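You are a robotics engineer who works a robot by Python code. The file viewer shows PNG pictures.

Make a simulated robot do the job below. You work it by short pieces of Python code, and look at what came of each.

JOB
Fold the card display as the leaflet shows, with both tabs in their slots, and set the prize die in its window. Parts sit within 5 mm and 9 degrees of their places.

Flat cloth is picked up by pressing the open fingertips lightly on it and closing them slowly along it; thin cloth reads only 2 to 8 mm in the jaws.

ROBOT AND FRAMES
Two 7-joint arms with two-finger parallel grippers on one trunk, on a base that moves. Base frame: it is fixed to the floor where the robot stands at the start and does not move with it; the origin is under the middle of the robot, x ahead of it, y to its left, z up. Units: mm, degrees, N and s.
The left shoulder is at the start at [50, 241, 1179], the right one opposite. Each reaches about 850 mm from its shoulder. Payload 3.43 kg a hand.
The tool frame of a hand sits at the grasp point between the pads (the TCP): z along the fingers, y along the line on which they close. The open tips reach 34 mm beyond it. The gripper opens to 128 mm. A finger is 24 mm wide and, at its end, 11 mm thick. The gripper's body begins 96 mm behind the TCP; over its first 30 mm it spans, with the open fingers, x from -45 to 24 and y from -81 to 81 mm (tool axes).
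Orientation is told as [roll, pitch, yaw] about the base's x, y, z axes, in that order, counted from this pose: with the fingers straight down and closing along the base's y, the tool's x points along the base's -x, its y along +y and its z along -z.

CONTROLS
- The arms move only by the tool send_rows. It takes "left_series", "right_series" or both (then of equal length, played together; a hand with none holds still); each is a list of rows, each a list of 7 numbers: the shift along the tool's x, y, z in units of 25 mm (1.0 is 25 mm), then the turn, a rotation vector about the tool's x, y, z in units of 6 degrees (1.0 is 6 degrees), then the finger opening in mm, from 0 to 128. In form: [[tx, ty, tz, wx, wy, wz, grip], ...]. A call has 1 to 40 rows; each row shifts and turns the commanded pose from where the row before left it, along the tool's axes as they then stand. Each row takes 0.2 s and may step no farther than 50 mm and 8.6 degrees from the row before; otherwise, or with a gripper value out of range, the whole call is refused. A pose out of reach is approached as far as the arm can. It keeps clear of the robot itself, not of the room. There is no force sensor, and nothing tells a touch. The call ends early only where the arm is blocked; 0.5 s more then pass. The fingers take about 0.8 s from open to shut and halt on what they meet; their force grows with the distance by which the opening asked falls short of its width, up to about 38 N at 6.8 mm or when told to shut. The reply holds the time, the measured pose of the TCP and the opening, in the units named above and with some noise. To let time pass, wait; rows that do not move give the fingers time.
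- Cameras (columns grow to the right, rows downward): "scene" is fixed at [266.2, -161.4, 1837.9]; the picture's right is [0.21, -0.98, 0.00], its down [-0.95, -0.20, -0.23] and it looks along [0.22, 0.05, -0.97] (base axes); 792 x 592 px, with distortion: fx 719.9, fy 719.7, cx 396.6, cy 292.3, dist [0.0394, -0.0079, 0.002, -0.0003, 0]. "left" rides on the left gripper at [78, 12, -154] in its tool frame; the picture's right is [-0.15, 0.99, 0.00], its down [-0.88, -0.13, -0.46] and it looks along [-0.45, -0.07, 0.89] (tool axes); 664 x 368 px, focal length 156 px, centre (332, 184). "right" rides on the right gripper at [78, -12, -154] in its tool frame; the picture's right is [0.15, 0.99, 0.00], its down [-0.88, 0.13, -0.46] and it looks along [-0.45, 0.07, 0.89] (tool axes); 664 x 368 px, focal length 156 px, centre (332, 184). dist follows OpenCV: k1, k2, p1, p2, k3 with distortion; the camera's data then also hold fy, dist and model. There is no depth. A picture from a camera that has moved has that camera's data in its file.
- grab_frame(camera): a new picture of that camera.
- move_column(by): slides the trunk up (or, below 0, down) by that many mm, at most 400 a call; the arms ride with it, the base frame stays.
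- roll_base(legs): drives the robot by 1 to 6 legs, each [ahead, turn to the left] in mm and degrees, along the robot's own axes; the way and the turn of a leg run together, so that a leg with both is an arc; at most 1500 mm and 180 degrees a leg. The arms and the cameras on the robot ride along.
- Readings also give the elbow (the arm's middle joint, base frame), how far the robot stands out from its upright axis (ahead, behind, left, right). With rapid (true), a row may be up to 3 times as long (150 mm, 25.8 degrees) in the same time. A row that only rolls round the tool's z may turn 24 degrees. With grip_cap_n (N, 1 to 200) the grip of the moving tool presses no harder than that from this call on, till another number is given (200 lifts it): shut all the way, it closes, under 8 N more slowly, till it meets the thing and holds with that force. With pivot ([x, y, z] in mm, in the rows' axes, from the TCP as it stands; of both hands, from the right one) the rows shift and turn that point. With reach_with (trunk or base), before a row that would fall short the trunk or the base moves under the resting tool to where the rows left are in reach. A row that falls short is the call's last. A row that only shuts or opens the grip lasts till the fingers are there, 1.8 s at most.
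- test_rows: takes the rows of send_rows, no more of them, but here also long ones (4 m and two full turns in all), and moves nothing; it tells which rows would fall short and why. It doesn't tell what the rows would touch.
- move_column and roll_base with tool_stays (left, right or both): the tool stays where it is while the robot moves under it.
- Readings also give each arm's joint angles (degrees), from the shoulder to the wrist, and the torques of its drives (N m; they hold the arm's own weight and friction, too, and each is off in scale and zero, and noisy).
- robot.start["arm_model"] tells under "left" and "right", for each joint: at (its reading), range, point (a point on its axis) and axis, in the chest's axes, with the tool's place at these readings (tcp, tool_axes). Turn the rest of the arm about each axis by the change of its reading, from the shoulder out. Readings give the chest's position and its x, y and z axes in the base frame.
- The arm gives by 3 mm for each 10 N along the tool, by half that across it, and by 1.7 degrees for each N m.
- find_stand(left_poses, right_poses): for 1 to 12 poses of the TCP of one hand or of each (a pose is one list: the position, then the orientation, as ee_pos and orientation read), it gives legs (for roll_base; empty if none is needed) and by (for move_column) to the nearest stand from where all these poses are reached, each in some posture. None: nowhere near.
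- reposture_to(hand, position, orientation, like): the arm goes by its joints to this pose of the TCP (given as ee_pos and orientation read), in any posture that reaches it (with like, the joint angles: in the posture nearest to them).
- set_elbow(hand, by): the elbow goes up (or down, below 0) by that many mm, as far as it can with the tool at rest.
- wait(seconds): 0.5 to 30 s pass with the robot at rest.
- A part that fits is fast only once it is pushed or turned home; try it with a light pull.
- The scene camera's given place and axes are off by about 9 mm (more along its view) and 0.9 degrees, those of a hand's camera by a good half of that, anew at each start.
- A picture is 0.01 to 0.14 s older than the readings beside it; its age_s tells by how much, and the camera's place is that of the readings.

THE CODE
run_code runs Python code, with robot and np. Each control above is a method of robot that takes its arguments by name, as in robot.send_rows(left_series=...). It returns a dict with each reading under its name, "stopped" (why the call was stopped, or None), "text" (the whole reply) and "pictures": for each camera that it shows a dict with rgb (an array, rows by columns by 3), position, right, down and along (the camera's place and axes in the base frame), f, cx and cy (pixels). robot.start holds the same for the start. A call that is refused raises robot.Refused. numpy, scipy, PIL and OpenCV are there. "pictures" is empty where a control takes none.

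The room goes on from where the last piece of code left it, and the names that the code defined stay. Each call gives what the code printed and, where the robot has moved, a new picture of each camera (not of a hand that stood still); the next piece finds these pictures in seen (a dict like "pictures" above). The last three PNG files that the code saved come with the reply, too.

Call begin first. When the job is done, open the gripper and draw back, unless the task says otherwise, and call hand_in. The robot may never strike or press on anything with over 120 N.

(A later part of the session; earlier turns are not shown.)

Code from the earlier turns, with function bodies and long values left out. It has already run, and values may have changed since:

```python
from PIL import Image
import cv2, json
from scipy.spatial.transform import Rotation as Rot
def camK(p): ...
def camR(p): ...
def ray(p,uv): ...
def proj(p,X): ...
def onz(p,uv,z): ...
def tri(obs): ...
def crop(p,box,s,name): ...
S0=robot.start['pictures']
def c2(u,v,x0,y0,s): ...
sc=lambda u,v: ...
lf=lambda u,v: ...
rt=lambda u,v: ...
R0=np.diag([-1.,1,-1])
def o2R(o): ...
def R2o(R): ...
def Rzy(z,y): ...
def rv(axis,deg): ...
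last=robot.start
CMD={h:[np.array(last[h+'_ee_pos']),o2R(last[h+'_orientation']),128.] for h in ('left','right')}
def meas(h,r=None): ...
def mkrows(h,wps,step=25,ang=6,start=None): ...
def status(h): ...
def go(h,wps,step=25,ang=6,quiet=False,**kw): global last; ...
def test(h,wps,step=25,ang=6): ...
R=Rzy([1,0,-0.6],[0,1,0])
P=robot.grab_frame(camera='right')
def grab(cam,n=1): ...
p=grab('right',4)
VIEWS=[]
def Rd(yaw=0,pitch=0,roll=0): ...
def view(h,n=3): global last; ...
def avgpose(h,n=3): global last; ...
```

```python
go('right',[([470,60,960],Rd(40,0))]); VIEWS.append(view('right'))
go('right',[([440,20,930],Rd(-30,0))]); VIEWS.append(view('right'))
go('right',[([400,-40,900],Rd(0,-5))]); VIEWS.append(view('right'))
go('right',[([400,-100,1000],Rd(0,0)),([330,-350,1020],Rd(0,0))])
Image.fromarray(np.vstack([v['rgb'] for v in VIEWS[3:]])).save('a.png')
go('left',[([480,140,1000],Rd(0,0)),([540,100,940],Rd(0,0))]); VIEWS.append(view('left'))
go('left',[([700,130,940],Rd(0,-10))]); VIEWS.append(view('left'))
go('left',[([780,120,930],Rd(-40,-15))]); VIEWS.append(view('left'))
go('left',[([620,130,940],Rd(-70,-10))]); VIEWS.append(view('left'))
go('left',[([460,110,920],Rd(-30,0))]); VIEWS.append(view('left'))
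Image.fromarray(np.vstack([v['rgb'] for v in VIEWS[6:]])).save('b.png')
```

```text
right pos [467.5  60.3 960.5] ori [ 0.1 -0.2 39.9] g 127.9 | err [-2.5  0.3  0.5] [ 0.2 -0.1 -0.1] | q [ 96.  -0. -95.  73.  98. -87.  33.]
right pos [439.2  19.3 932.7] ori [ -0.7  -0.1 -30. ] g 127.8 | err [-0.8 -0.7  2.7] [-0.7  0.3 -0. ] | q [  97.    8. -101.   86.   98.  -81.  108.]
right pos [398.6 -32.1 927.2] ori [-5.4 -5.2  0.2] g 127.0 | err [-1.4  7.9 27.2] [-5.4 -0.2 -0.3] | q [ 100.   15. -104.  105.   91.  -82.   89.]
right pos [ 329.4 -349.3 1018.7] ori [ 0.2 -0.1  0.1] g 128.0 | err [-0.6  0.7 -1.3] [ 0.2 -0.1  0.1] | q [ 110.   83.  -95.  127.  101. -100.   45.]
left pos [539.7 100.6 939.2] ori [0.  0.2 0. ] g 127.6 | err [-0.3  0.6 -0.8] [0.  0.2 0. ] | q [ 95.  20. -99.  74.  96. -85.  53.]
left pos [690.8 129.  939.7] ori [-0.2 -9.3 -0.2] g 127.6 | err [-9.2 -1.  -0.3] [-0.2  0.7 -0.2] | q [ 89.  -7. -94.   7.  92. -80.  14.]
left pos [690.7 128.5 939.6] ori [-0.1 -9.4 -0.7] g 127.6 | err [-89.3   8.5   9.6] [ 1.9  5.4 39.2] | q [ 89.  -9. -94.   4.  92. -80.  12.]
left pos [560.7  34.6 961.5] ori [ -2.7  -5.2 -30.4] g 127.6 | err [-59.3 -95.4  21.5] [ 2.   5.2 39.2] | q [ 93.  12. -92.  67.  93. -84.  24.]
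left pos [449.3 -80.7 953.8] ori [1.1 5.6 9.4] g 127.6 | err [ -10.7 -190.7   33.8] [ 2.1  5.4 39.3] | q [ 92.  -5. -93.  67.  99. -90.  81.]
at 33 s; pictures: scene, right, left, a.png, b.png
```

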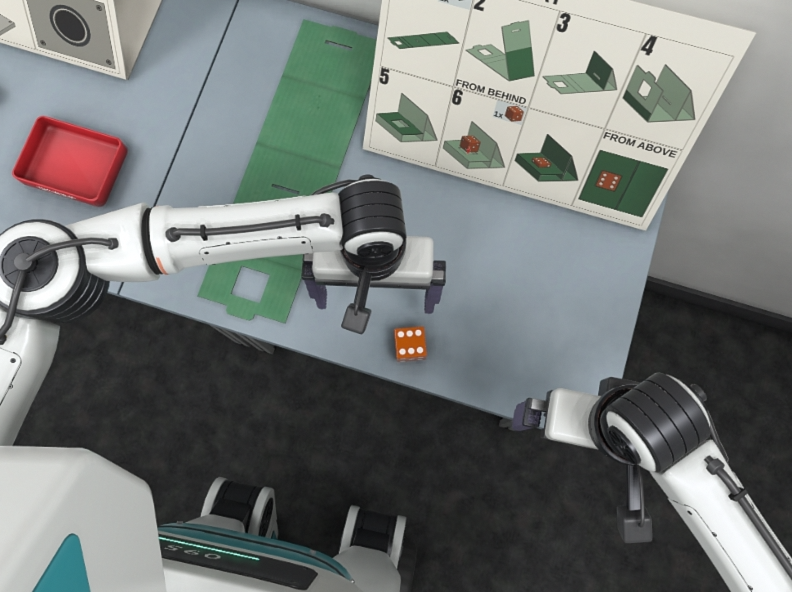

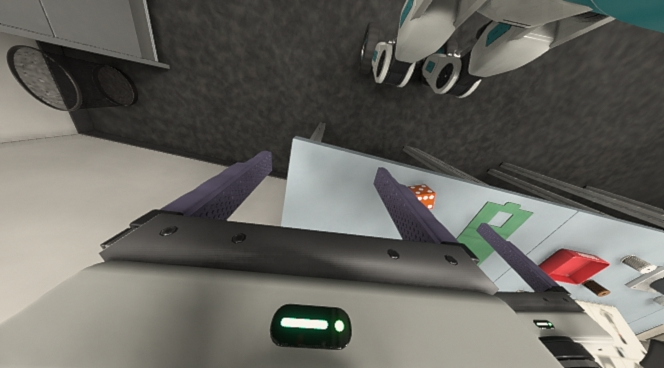

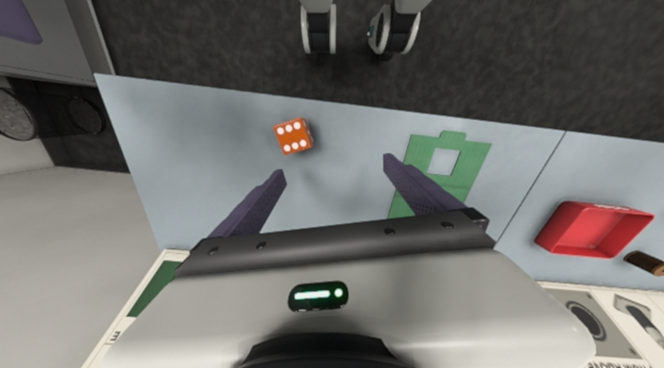

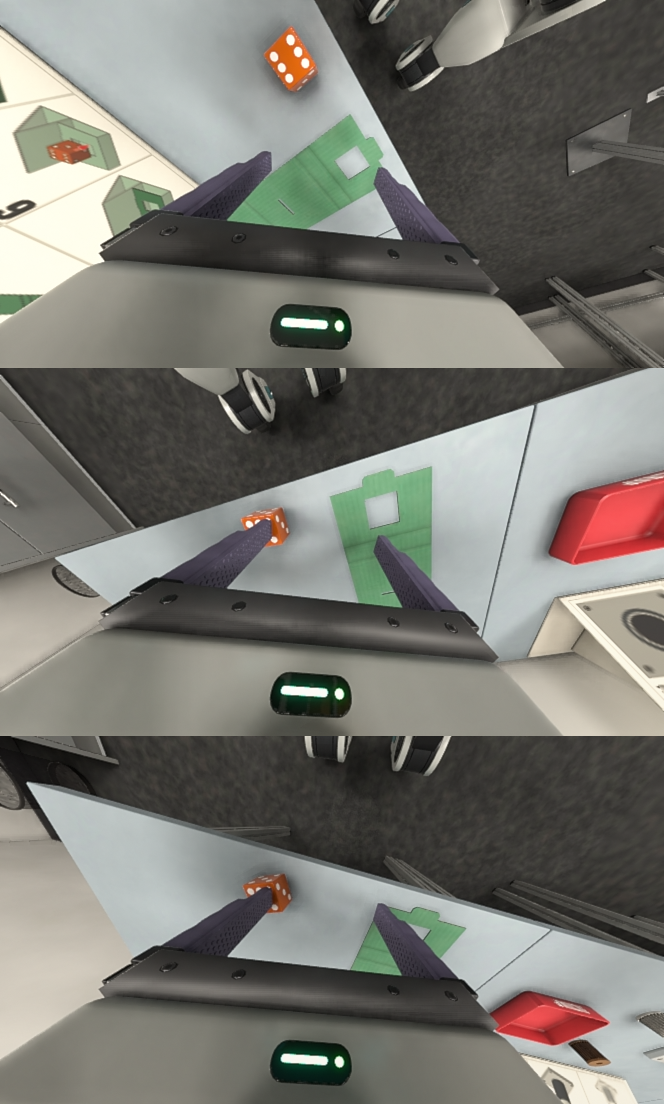

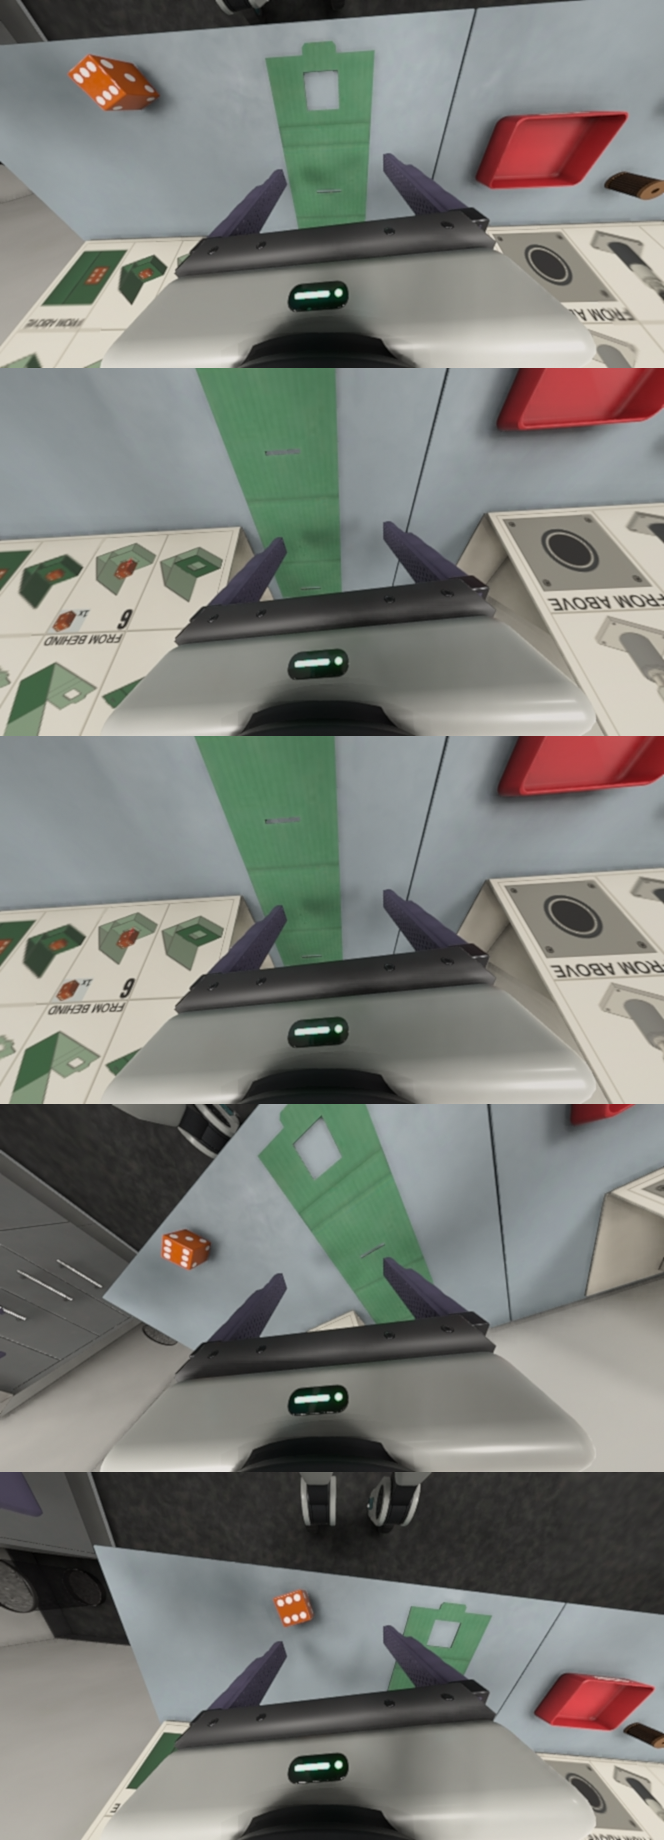

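```python
print(last['text'])
class MoveErr(Exception): pass
def sync(h):
    global last
    last=robot.wait(seconds=0.5);p,R=meas(h);CMD[h]=[p,R,CMD[h][2]]
def go(h,wps,step=25,ang=6,quiet=False,tol=6,check=True,**kw):
    global last
    rows,end=mkrows(h,wps,step,ang)
    for i in range(0,len(rows),40):
        ch=rows[i:i+40]
        if check:
            t=robot.test_rows(**{h+'_series':ch})
            if 'every row is in reach' not in t['text']:
                if i: sync(h)
                raise MoveErr('not sent (chunk %d): '%i+t['text'][:500])
        last=robot.send_rows(**{h+'_series':ch},**kw)
        if last['stopped'] or 'short' in last['text']:
            print(last['text'][:500]);p,R=meas(h);CMD[h]=[p,R,end[2]];status(h);raise MoveErr('stopped/short')
    CMD[h]=end
    e=np.linalg.norm(meas(h)[0]-end[0])
    if not quiet or e>tol: status(h)
    if e>tol: raise MoveErr('pose error %.1f'%e)
sync('left');status('left')
for i in (0,1,3,6,9): crop(VIEWS[i],(160,0,560,260),3,f'v{i}.png')
for i in (6,9,0): crop(VIEWS[i],(160,0,560,260),3,f'v{i}.png')
```

```text
clock: 33.3
left_ee_pos: [449.3, -80.7, 953.8]
left_orientation: [1.1, 5.6, 9.4]
left_grip_width: 127.6
left_joint angles: [92.2, -4.8, -93.1, 66.7, 98.6, -89.9, 80.6]
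left_joint torques: [15.78, -0.63, 5.57, 0.16, 0.13, -0.05, 0.23]
left_elbow: [357.3, 196.6, 1198.5]
right_ee_pos: [329.4, -348.9, 1018.9]
right_orientation: [0.1, -0.1, 0.0]
right_grip_width: 128.0
right_joint angles: [107.1, 82.7, -93.4, 127.4, 100.0, -99.3, 45.3]
right_joint torques: [4.92, -2.13, 3.56, -0.55, 0.08, 0.12, 0.04]
right_elbow: [108.1, -543.7, 1204.3]
left joints allow a turn about the tool's z of: [250.0, -90.0]
trunk travel left (down, up): [-355.0, 46.0]
robot x, y, heading: [-1.4, 2.8, 0.0]
stands out: [518.0, 280.0, 296.0, 609.0]
chest position: [-0.8, 1.3, 1186.8]
chest axes: [[1.0, 0.0, -0.0001], [0.0, 1.0, -0.0002], [0.0001, 0.0002, 1.0]]
left pos [449.4 -80.9 953.8] ori [1.  5.4 9.3] g 127.6 | err [0. 0. 0.] [0. 0. 0.] | q [ 92.  -5. -93.  67.  99. -90.  80.]
at 34 s; pictures: scene, v6.png, v9.png, v0.png
```

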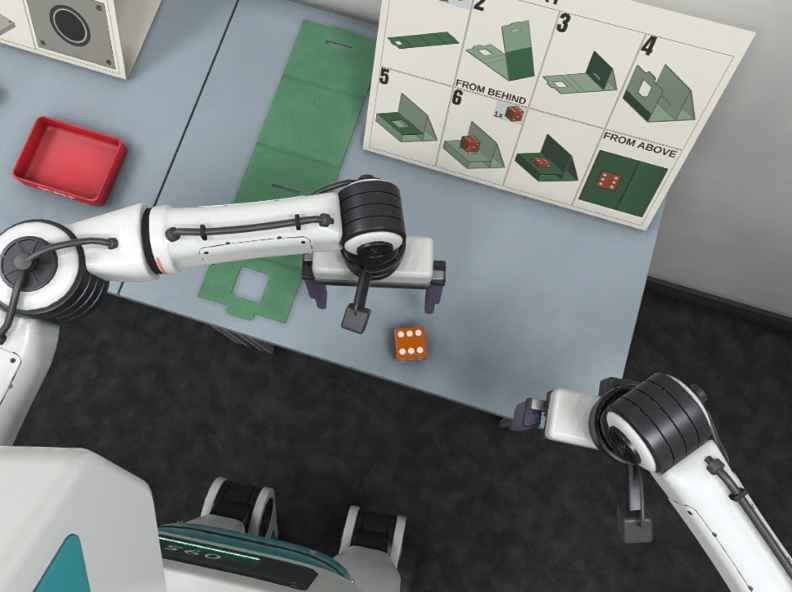

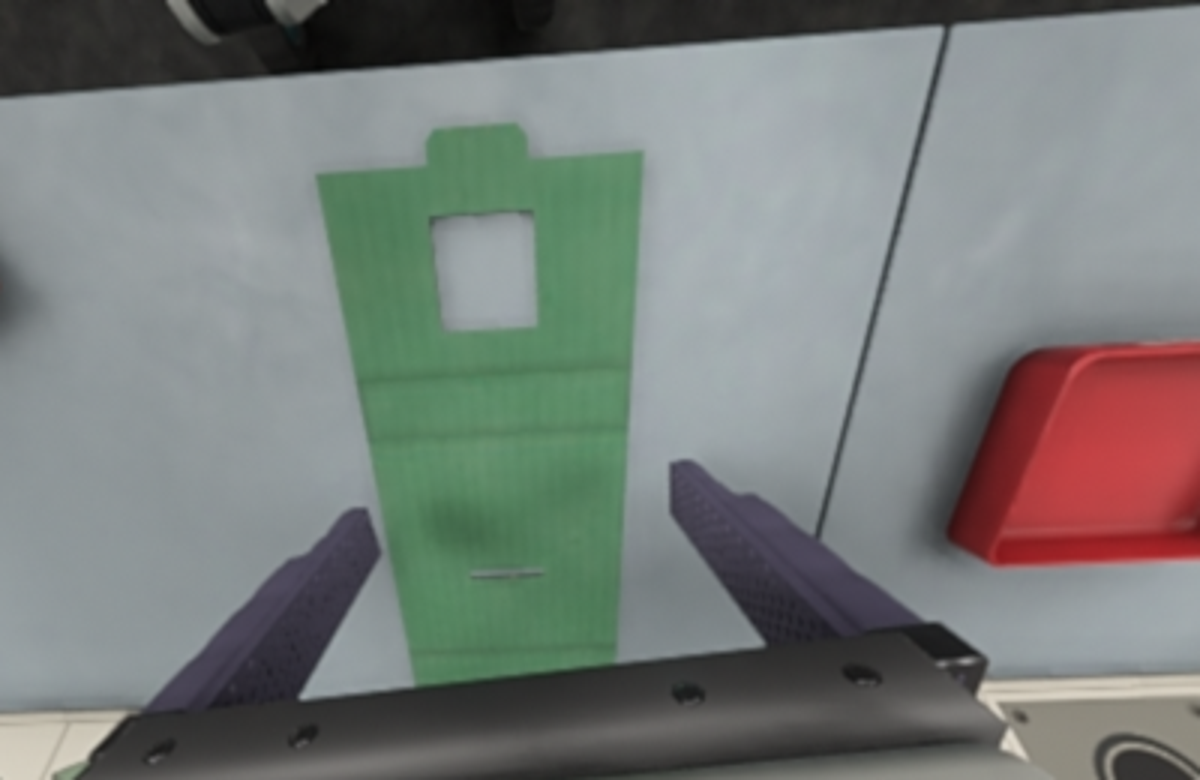

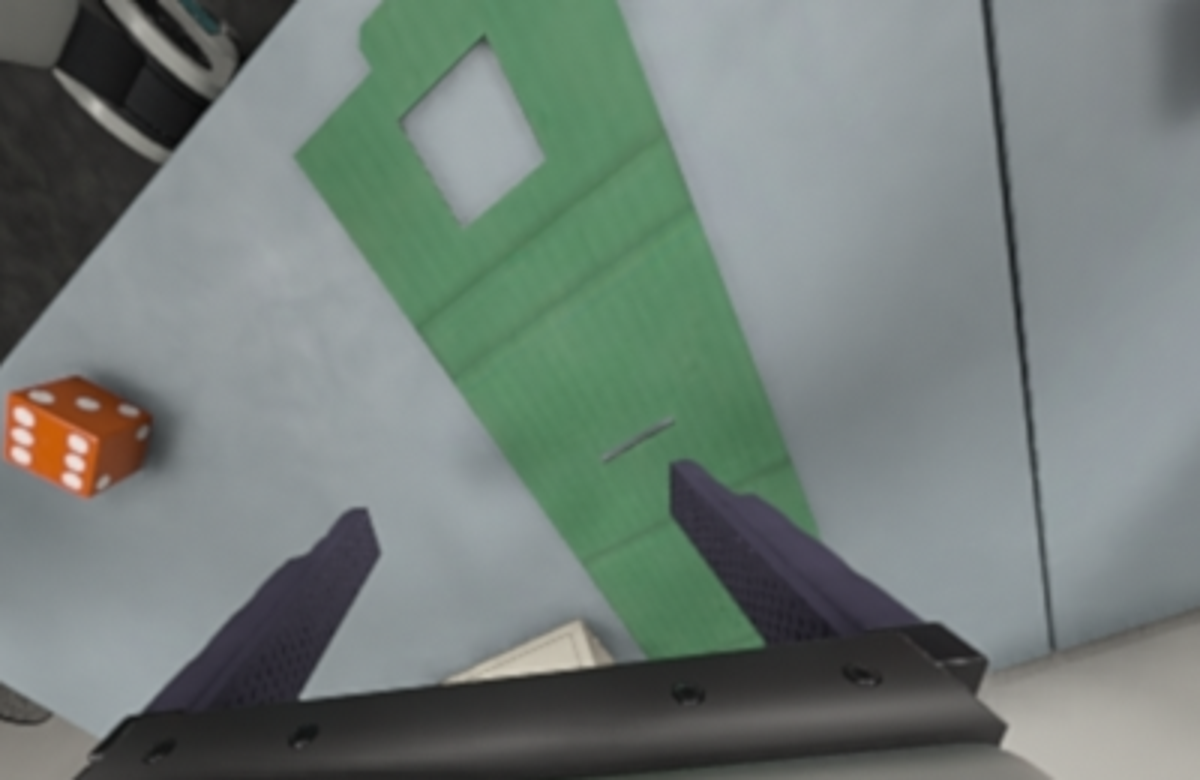

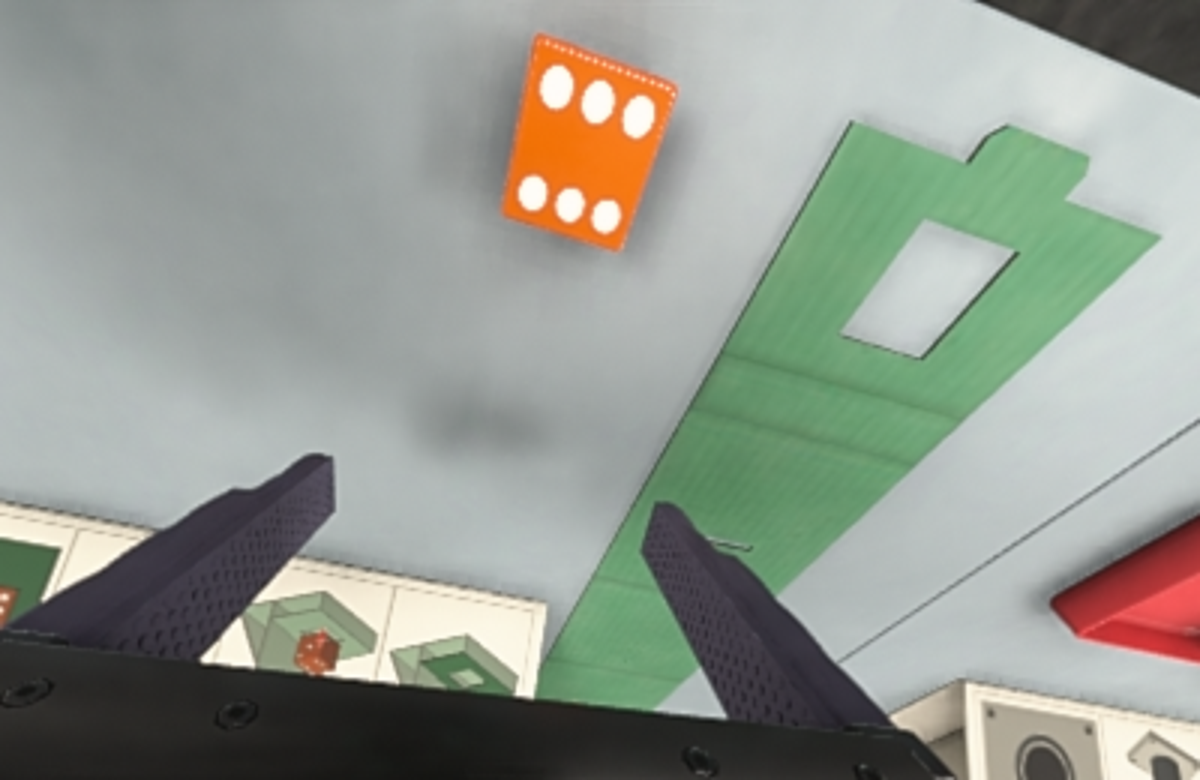

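```python
from scipy.optimize import least_squares
from scipy.ndimage import map_coordinates, gaussian_filter
vv=lambda u,v:c2(u,v,160,0,3)
for nm,obs in dict(nr=[(6,(318,175)),(9,(294,155)),(0,(851,121))],nl=[(6,(643,151)),(0,(1161,237))],w2=[(6,(444,332)),(9,(467,229)),(0,(841,335))],w1=[(6,(538,326)),(9,(546,160)),(0,(921,358))]).items():
    print(nm,tri([(VIEWS[i],vv(*uv)) for i,uv in obs]))
S0s=S0['scene'];S0s['h']='scene'
def corr(p,d):
    q=dict(p);Rc=camR(p)
    Rn=Rot.from_rotvec(np.radians(d[3:6])).as_matrix()@Rc
    q['position']=np.array(p['position'])+Rc.T@d[:3];q['right'],q['down'],q['along']=Rn
    return q
def chroma(p):
    if 'chr' not in p:
        a=p['rgb'].astype(float);p['chr']=a[...,1]-(a[...,0]+a[...,2])/2;p['lum']=a.mean(2)
    return p['chr']
def samp(img,pts): return map_coordinates(img,[pts[...,1],pts[...,0]],order=1,mode='nearest')
def findedge(p,uv,n,rng):
    # n points outward (card->table); returns subpixel edge point or None
    C=chroma(p);t=np.arange(-rng-2,rng+2.01,0.25);pts=uv+t[:,None]*n
    H,W=C.shape
    if pts.min()<1 or pts[:,0].max()>W-2 or pts[:,1].max()>H-2: return None
    c=samp(C,pts);l=samp(p['lum'],pts)
    a=c[:4].mean();b=c[-4:].mean()
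    if a<22 or b>14 or a-b<20 or l[-4:].mean()<115: return None
    m=(a+b)/2;k=np.where((c[:-1]>=m)&(c[1:]<m))[0]
    if len(k)!=1: return None
    k=k[0];return uv+(t[k]+0.25*(c[k]-m)/(c[k]-c[k+1]))*n
```

```text
nr (array([397.5,  38.3, 845. ]), [np.float64(1.0921919245919627), np.float64(0.4244951215461849), np.float64(0.9636500319203064)])
nl (array([411.8, 172.6, 852.5]), [np.float64(0.271595802154748), np.float64(0.3870322143210869)])
w2 (array([464.9,  78.7, 849.1]), [np.float64(0.03746486097716522), np.float64(0.22087796781978192), np.float64(0.2029455154119106)])
w1 (array([468.7, 121.9, 849.3]), [np.float64(0.745897638873111), np.float64(0.800390983630891), np.float64(0.5868269822383875)])
at 34 s; pictures: none, as the robot has not moved
```

```python
# card frame: u along card from deck's free edge (u=0) to the far end, v to the left
names=['x','y','yaw','z','W','L','w0','w1','ww','tl','tw','tl2']
def segs(D):
    W=D['W']/2;L=D['L'];ww=D['ww']/2;tw=D['tw']/2
    S=[((5,W),(L-5,W),(0,1)),((5,-W),(L-5,-W),(0,-1)),((0,tw+5),(0,W-4),(-1,0)),((0,-tw-5),(0,-W+4),(-1,0)),
       ((-D['tl'],-tw+7),(-D['tl'],tw-7),(-1,0)),((-4,tw),(-8,tw),(0,1)),((-4,-tw),(-8,-tw),(0,-1)),
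       ((D['w0'],-ww+5),(D['w0'],ww-5),(1,0)),((D['w1'],-ww+5),(D['w1'],ww-5),(-1,0)),
       ((D['w0']+5,ww),(D['w1']-5,ww),(0,-1)),((D['w0']+5,-ww),(D['w1']-5,-ww),(0,1)),
       ((L,tw+5),(L,W-4),(1,0)),((L,-tw-5),(L,-W+4),(1,0)),((L+D['tl2'],-tw+8),(L+D['tl2'],tw-8),(1,0))]
    return S
def c2w(D,uv,dz=0):
    uv=np.atleast_2d(np.array(uv,float));a=np.radians(D['yaw']);c,s=np.cos(a),np.sin(a)
    return np.column_stack([D['x']+c*uv[:,0]-s*uv[:,1],D['y']+s*uv[:,0]+c*uv[:,1],np.full(len(uv),D['z']+dz)])
def collect(p,D,rng,ds=6):
    out=[]
    for si,(a,b,n) in enumerate(segs(D)):
        a,b,n=map(lambda x:np.array(x,float),(a,b,n));m=max(3,int(np.linalg.norm(b-a)/ds))
        for f in np.linspace(0,1,m):
            q=a+(b-a)*f;X=c2w(D,[q,q+(b-a)/np.linalg.norm(b-a),q+n])
            if ((X-p['position'])@p['along']).min()<40: continue
            U=proj(p,X);t=U[1]-U[0];t/=np.linalg.norm(t);nn=np.array([-t[1],t[0]]);nn*=np.sign(nn@(U[2]-U[0]))
            e=findedge(p,U[0],nn,rng)
            if e is not None: out.append((si,f,e,nn))
    return out
def resid(p,D,obs):
    S=segs(D);q=np.array([np.array(S[o[0]][0])*(1-o[1])+np.array(S[o[0]][1])*o[1] for o in obs])
    U=proj(p,c2w(D,q));return np.sum((U-np.array([o[2] for o in obs]))*np.array([o[3] for o in obs]),1)
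D=dict(x=404.5,y=105.5,yaw=-5.3,z=849,W=130,L=456,w0=15,w1=58,ww=43,tl=14,tw=38,tl2=5)
OFF={'left':np.zeros(6),'right':np.zeros(6),'scene':np.zeros(6)}
# first: rough scene offset from corner points
pts=[((0,65),sc(71,1184)),((0,-65),sc(423,1294)),((456,65),sc(495,78)),((58,21.5),sc(246,1064)),((58,-21.5),sc(357,1100)),((346-5,-65),sc(738,395))]
f=lambda d:np.r_[np.concatenate([proj(corr(S0s,d),c2w(D,a))[0]-b for a,b in pts[:5]]),d[:3]/9,d[3:]/0.9]
OFF['scene']=least_squares(f,np.zeros(6)).x;print(OFF['scene'])
ALL=VIEWS+[S0s]
for p in ALL: chroma(p)
def fitall(rng):
    global D,OFF
    OB=[collect(corr(p,OFF[p['h']]),D,rng) for p in ALL]
    def unp(x): return dict(zip(names,x[:12])),{'left':x[12:18],'right':x[18:24],'scene':x[24:30]},x[30:].reshape(-1,3)
    def f(x):
        Dd,O,E=unp(x);r=[]
        for p,ob,e in zip(ALL,OB,E):
            if len(ob)<5: continue
            q=corr(p,O[p['h']]);q['position']=q['position']+e
            r.append(resid(q,Dd,ob)/0.5)
        for k in O: s=1 if k=='scene' else .55; r+= [O[k][:3]/(6*s),O[k][3:]/(0.6*s)]
        r.append(E.ravel()/0.4)
        return np.concatenate(r)
    x0=np.r_[[D[k] for k in names],OFF['left'],OFF['right'],OFF['scene'],np.zeros(3*len(ALL))]
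    s=least_squares(f,x0,loss='soft_l1');D,OFF,E=unp(s.x)
    print([len(o) for o in OB],np.sqrt(np.mean(s.fun**2))*0.5);return E
for rng in (6,4,2.5,2): E=fitall(rng)
print({k:round(v,2) for k,v in D.items()});print({k:v.round(2).tolist() for k,v in OFF.items()});print(E)
```

```text
[-3.8  6.  -3.   0.5  0.6  0.1]
[152, 62, 125, 86, 99, 48, 124, 92, 89, 116, 65, 193] 0.5664431875691371
[157, 125, 144, 86, 100, 49, 121, 87, 84, 117, 72, 195] 0.323963593455468
[161, 125, 150, 88, 100, 52, 122, 88, 83, 120, 74, 186] 0.26496004751231345
[161, 126, 151, 88, 100, 52, 123, 87, 83, 120, 74, 185] 0.2556188189308687
{'x': np.float64(408.2), 'y': np.float64(105.56), 'yaw': np.float64(-5.71), 'z': np.float64(864.68), 'W': np.float64(130.2), 'L': np.float64(454.71), 'w0': np.float64(16.38), 'w1': np.float64(59.65), 'ww': np.float64(43.33), 'tl': np.float64(11.15), 'tw': np.float64(39.35), 'tl2': np.float64(3.16)}
{'left': [1.62, 3.6, -5.7, 0.04, 0.54, -0.02], 'right': [9.03, 4.15, 6.85, 0.15, -0.4, -0.04], 'scene': [-3.85, 6.38, -10.49, 0.15, 0.58, -0.4]}
[[-1.2  0.4 -0.1]
 [-0.3  0.   0.2]
 [-0.2  1.3 -0.7]
 [ 0.9 -0.1  0.4]
 [ 0.3 -0.1  0.3]
 [ 0.1 -1.1 -0.7]
 [ 0.  -0.6 -0.3]
 [ 0.   0.3 -0.1]
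 [-0.  -0.5  0.7]
 [ 0.5  0.4  0.2]
 [-0.2 -0.  -0. ]
 [-0.   0.   0. ]]
at 34 s; pictures: none, as the robot has not moved
```

```python
go('left',[([520,-50,950],Rd(0,0),128),(None,None,0)])
go('left',[([520,-50,912],None)],step=10)
def probe(h,d,n,stepmm=1.5,thr=1.5,show=True):
    d=np.array(d,float);d/=np.linalg.norm(d);e0=None;log=[]
    for i in range(n):
        go(h,[(CMD[h][0]+d*stepmm,None)],quiet=True,check=False,tol=12)
        p,R=meas(h);e=(CMD[h][0]-p)@d;tq=np.array(last[h+'_joint torques'])
        log.append((CMD[h][0]@d,p@d,e))
        if show: print(CMD[h][0],p,'lag %.1f'%e,np.array2string(tq,precision=2))
        if i==1: e0=np.mean([l[2] for l in log])
        if e0 is not None and e-e0>thr: return True
    return False
probe('left',[0,0,-1],24,thr=2)
```

```text
left pos [518.9 -51.1 949.2] ori [-0.2  0.  -0.1] g 0.1 | err [-1.1 -1.1 -0.8] [-0.2  0.  -0.1] | q [ 92.  -3. -93.  58.  94. -88.  62.]
left pos [518.6 -51.3 910.3] ori [-0.1  0.  -0.1] g 0.1 | err [-1.4 -1.3 -1.7] [-0.1  0.  -0.1] | q [ 88.  -3. -94.  58.  91. -85.  61.]
[520.  -50.  910.5] [518.7 -50.7 909. ] lag -1.5 [17.24 -1.58  4.94  0.21 -0.09 -0.08  0.2 ]
[520. -50. 909.] [519.1 -52.2 908.9] lag -0.1 [16.84 -0.88  5.19  0.28 -0.1  -0.05  0.3 ]
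[520.  -50.  907.5] [520.5 -50.2 906.6] lag -0.9 [17.23 -1.83  5.04  0.23 -0.05 -0.09  0.21]
[520. -50. 906.] [520.  -51.5 904.2] lag -1.8 [17.21 -1.73  4.61  0.28 -0.01 -0.1   0.23]
[520.  -50.  904.5] [519.9 -50.  903.2] lag -1.3 [17.37 -1.58  4.67  0.23  0.09 -0.16  0.23]
[520. -50. 903.] [519.5 -52.6 901.5] lag -1.5 [17.34 -1.4   4.84  0.05 -0.09 -0.05  0.27]
[520.  -50.  901.5] [518.  -51.  899.4] lag -2.1 [17.05 -1.84  4.9  -0.24 -0.05 -0.1   0.2 ]
[520. -50. 900.] [518.3 -51.7 898.5] lag -1.5 [17.11 -1.52  5.03 -0.05 -0.09 -0.07  0.26]
[520.  -50.  898.5] [518.3 -51.3 897.1] lag -1.4 [17.25 -2.1   5.02 -0.18 -0.02 -0.04  0.23]
[520. -50. 897.] [518.6 -50.6 894.5] lag -2.5 [16.96 -1.88  5.08 -0.07 -0.04 -0.08  0.26]
[520.  -50.  895.5] [518.2 -52.2 893.9] lag -1.6 [17.02 -1.77  4.77  0.36 -0.11 -0.08  0.28]
[520. -50. 894.] [518.3 -52.2 893.8] lag -0.2 [15.47 -1.71  4.18 -0.48 -0.17  0.    0.23]
[520.  -50.  892.5] [518.3 -52.2 893.8] lag 1.3 [13.73 -1.98  3.65 -0.1  -0.16  0.12  0.17]
at 44 s; pictures: scene, left
```

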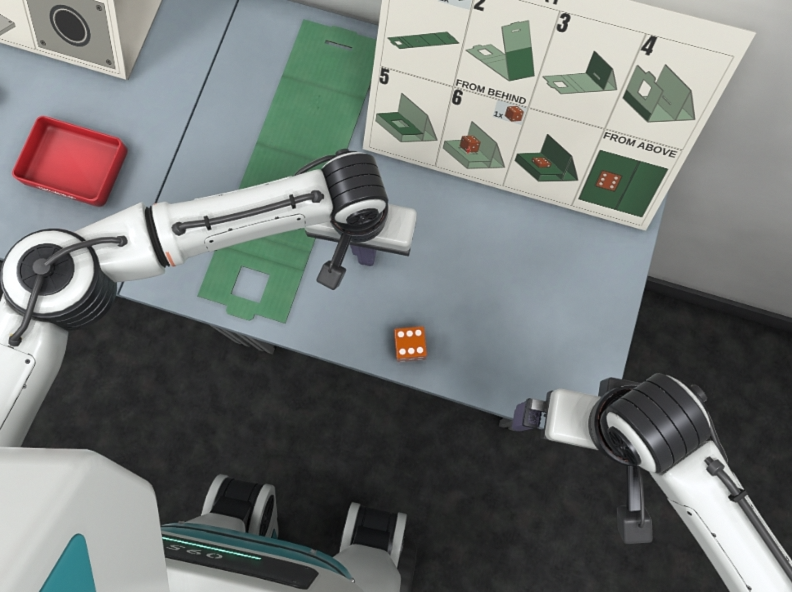

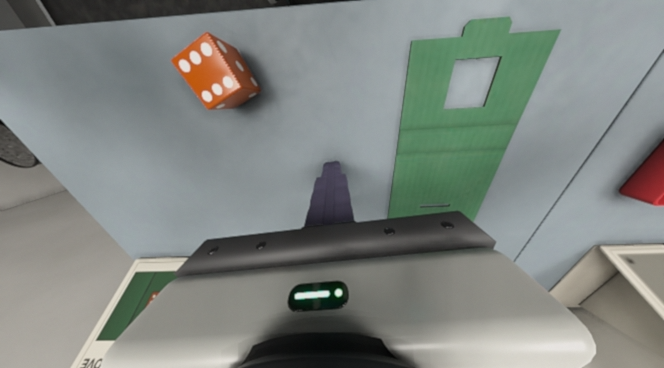

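```python
ZT=859.8
go('left',[([520,-50,900],None)],step=10);VIEWS.append(view('left'))
go('left',[([520,-50,920],None),([560,90,915],None),([560,90,904],None)],step=20)
VIEWS.append(view('left'))
probe('left',[0,0,-1],12,thr=2)
go('left',[([560,90,930],None)],step=10)
```

```text
left pos [518.1 -50.8 898.1] ori [-0.2  0.   0. ] g 0.1 | err [-1.9 -0.8 -1.9] [-0.2  0.   0. ] | q [ 88.  -4. -96.  58.  91. -84.  61.]
left pos [558.3  88.7 901.9] ori [-0.2  0.  -0.1] g 0.1 | err [-1.7 -1.3 -2.1] [-0.2  0.  -0.1] | q [ 88.  16. -95.  66.  90. -84.  50.]
[560.   90.  902.5] [560.   89.2 902.2] lag -0.3 [17.87 -1.9   5.34  0.15 -0.05 -0.05  0.23]
[560.  90. 901.] [558.3  89.1 900.5] lag -0.5 [17.92 -1.48  5.43  0.33 -0.1  -0.09  0.23]
[560.   90.  899.5] [557.7  89.7 898.6] lag -0.9 [17.63 -1.31  5.2   0.42 -0.06 -0.08  0.23]
[560.  90. 898.] [557.8  89.4 896.3] lag -1.7 [16.75 -1.64  5.38  0.02 -0.11  0.07  0.28]
[560.   90.  896.5] [557.8  89.4 896.3] lag -0.2 [15.08 -1.62  4.66  0.08 -0.11  0.17  0.18]
[560.  90. 895.] [557.8  89.4 896.2] lag 1.2 [13.73 -1.86  3.96  0.13 -0.14  0.32  0.19]
[560.   90.  893.5] [557.8  89.4 896.2] lag 2.7 [12.69 -2.11  3.36 -0.17 -0.22  0.43  0.22]
left pos [557.3  88.8 928.4] ori [-0.2  0.  -0.1] g 0.1 | err [-2.7 -1.2 -1.6] [-0.2  0.  -0.1] | q [ 91.  16. -95.  67.  93. -86.  51.]
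at 52 s; pictures: scene, left
```

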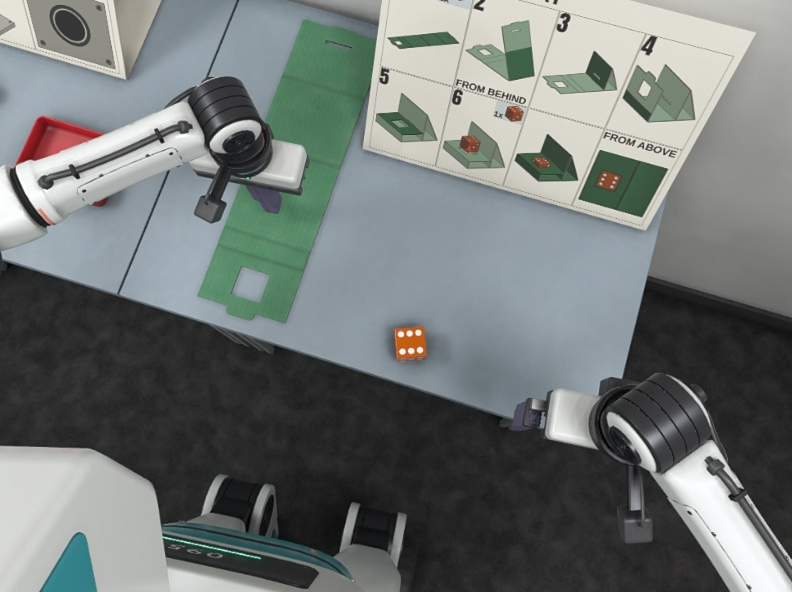

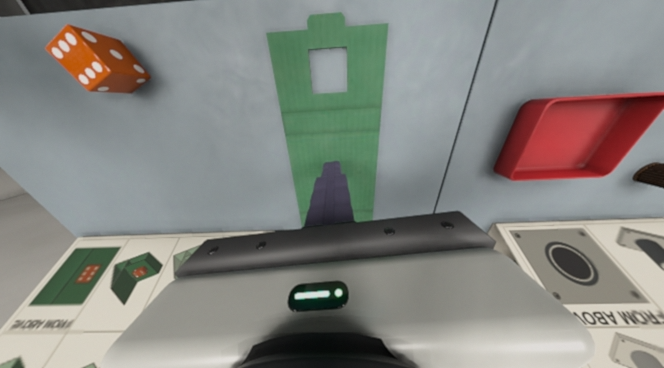

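```python
ZC=862.3
ALL=VIEWS+[S0s]
for p in ALL: chroma(p)
def fitall(rng):
    global D,OFF
    OB=[collect(corr(p,OFF[p['h']]),D,rng) for p in ALL]
    def unp(x): return dict(zip(names,x[:12])),{'left':x[12:18],'right':x[18:24],'scene':x[24:30]},x[30:].reshape(-1,3)
    def f(x):
        Dd,O,E=unp(x);r=[[(Dd['z']-ZC)/0.02]]
        for p,ob,e in zip(ALL,OB,E):
            if len(ob)<5: continue
            q=corr(p,O[p['h']]);q['position']=q['position']+e
            r.append(resid(q,Dd,ob)/0.8)
        for k in O: s=1 if k=='scene' else .55; r+= [O[k][:3]/(6*s),O[k][3:]/(0.6*s)]
        r.append(E.ravel()/0.3)
        return np.concatenate(r)
    D['z']=ZC
    x0=np.r_[[D[k] for k in names],OFF['left'],OFF['right'],OFF['scene'],np.zeros(3*len(ALL))]
    s=least_squares(f,x0,loss='soft_l1');D,OFF,E=unp(s.x)
    print([len(o) for o in OB],np.sqrt(np.mean(s.fun**2))*0.8);return E
for rng in (4,2.5,2): E=fitall(rng)
print({k:round(float(v),2) for k,v in D.items()});print({k:v.round(2).tolist() for k,v in OFF.items()});print(E.T)
def C(p): return corr(p,OFF[p['h']])
def rect(p,D,u0,u1,v0,v1,s=3,dz=0):
    U,V=np.meshgrid(np.arange(u0,u1,1/s),np.arange(v1,v0,-1/s))
    uv=proj(C(p),c2w(D,np.column_stack([U.ravel(),V.ravel()]),dz)).astype(np.float32)
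    return cv2.remap(p['rgb'],uv[:,0].reshape(U.shape),uv[:,1].reshape(U.shape),cv2.INTER_CUBIC)
Ssc=grab('scene',1);Ssc['h']='scene'
ims=[rect(p,D,-20,470,-75,75) for p in (S0s,VIEWS[7],VIEWS[1],VIEWS[-1])]
Image.fromarray(np.vstack(ims)).save('a.png')
```

```text
[157, 125, 146, 86, 100, 50, 121, 87, 84, 117, 72, 111, 117, 195] 0.37361010396750854
[161, 125, 149, 88, 100, 52, 122, 88, 84, 120, 73, 111, 117, 186] 0.3266872376480631
[161, 126, 149, 88, 100, 52, 124, 87, 84, 122, 74, 111, 117, 185] 0.30563838506470953
{'x': 408.3, 'y': 105.79, 'yaw': -5.7, 'z': 862.3, 'W': 130.15, 'L': 454.76, 'w0': 16.43, 'w1': 59.68, 'ww': 43.31, 'tl': 11.16, 'tw': 39.35, 'tl2': 3.16}
{'left': [1.82, 2.85, -3.38, 0.0, 0.6, -0.01], 'right': [9.15, 3.47, 9.09, 0.04, -0.45, -0.01], 'scene': [-4.18, 6.18, -8.38, 0.18, 0.57, -0.38]}
[[-1.5 -0.4 -0.1  1.2  0.3  0.  -0.   0.  -0.   0.3 -0.1 -0.   0.  -0. ]
 [ 0.2 -0.   0.3  0.1 -0.1 -1.  -0.2  0.6 -0.2  0.9  0.2 -0.6 -0.2  0. ]
 [-0.   0.1 -0.3  0.2  0.1 -0.4 -0.1 -0.2  0.3  0.1  0.1 -0.8  0.2  0. ]]
at 52 s; pictures: a.png
```

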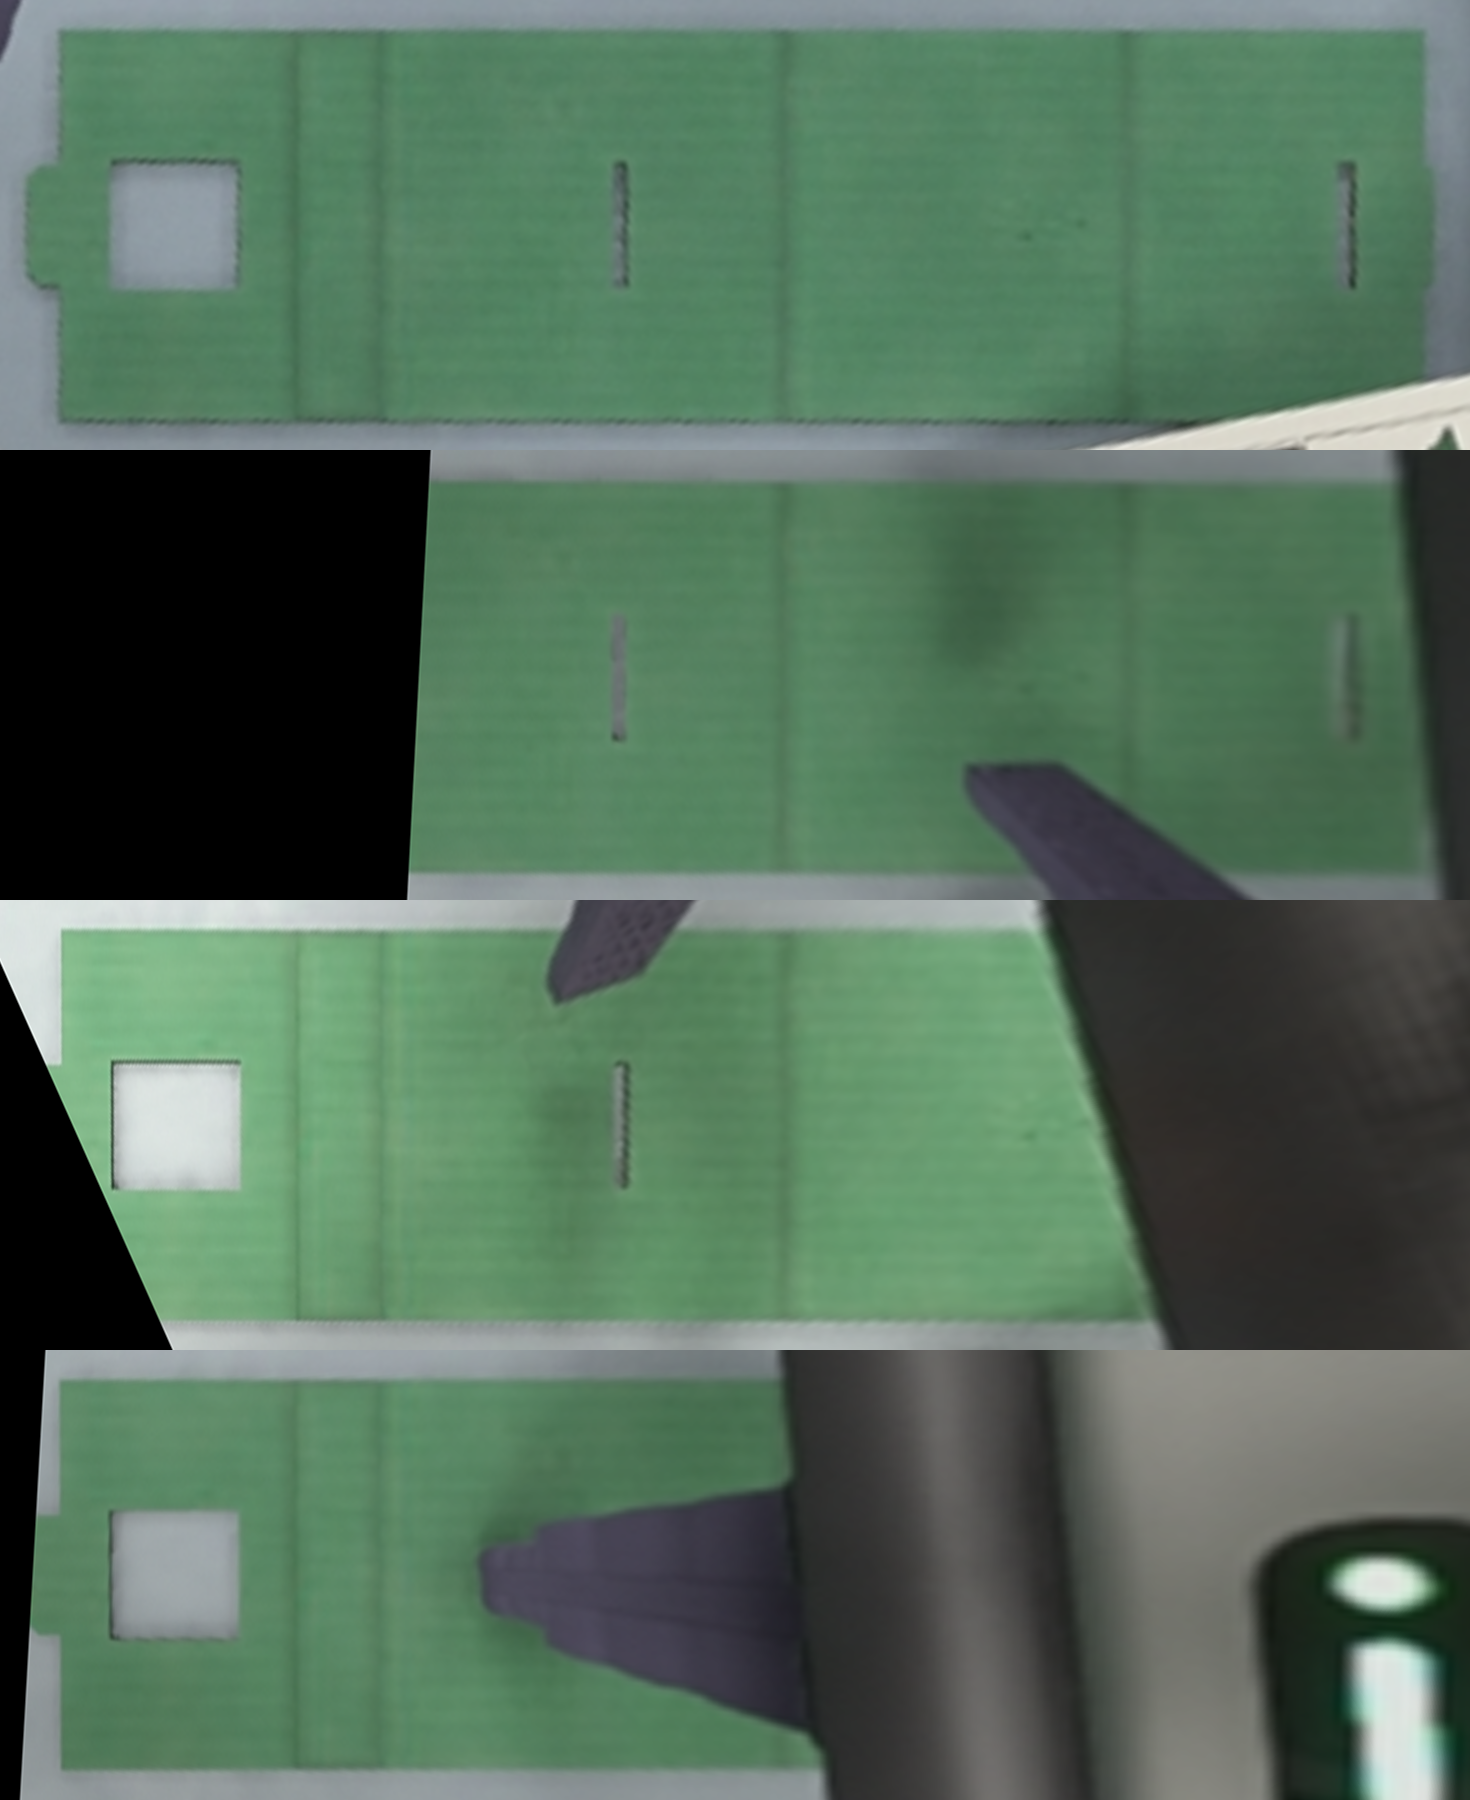

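```python
def draw(p,pts,box,s,lines=(),col=(255,0,0)):
    im=np.array(Image.fromarray(p['rgb']).crop(box).resize((int((box[2]-box[0])*s),int((box[3]-box[1])*s)),Image.BICUBIC))
    f=lambda uv:tuple(int(round(x*16)) for x in ((uv[0]+.5-box[0])*s-.5,(uv[1]+.5-box[1])*s-.5))
    for uv in pts: cv2.circle(im,f(uv),40,col,1,cv2.LINE_AA,4)
    for L in lines:
        for a,b in zip(L[:-1],L[1:]): cv2.line(im,f(a),f(b),col,1,cv2.LINE_AA,4)
    return im
ims=[]
for h in ('left','right'):
    p=grab(h,2);p['h']=h;P,R=meas(h);g=last[h+'_grip_width']/2
    if h=='left':
        p=VIEWS[6];P=np.array([539.7,100.6,939.2]);R=o2R([0,.2,0]);g=63.8
    X=np.array([P+R@np.array([a,b*(g+c),34]) for a in(-12,12) for b in(-1,1) for c in (0,11)])
    im=draw(p,proj(C(p),X),(240,130,430,210),8)
    for uv in proj(p,X): cv2.circle(im,(int((uv[0]+.5-240)*8),int((uv[1]+.5-130)*8)),3,(0,255,255),1)
    ims.append(im)
Image.fromarray(np.vstack(ims)).save('a.png')
def top(p,x0,x1,y0,y1,z,s=2,grid=50):
    Y,X=np.meshgrid(np.arange(y1,y0,-1/s),np.arange(x1,x0,-1/s))
    uv=proj(C(p),np.column_stack([X.ravel(),Y.ravel(),np.full(X.size,z)])).astype(np.float32)
    im=cv2.remap(p['rgb'],uv[:,0].reshape(X.shape),uv[:,1].reshape(X.shape),cv2.INTER_CUBIC)
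    if grid:
        for x in range(int(np.ceil(x0/grid))*grid,int(x1),grid):
            cv2.line(im,(0,int((x1-x)*s)),(12,int((x1-x)*s)),(255,255,0),1);cv2.putText(im,str(x),(14,int((x1-x)*s)+4),0,.45,(255,255,0))
            for y in range(int(np.ceil(y0/grid))*grid,int(y1),grid): cv2.circle(im,(int((y1-y)*s),int((x1-x)*s)),1,(255,255,0),-1)
        for y in range(int(np.ceil(y0/grid))*grid,int(y1),grid): cv2.putText(im,str(y),(int((y1-y)*s)-12,14),0,.45,(255,255,0))
    return im
Image.fromarray(top(Ssc,280,950,-500,520,ZT,1.5)).save('b.png')
```

```text
at 52 s; pictures: a.png, b.png
```

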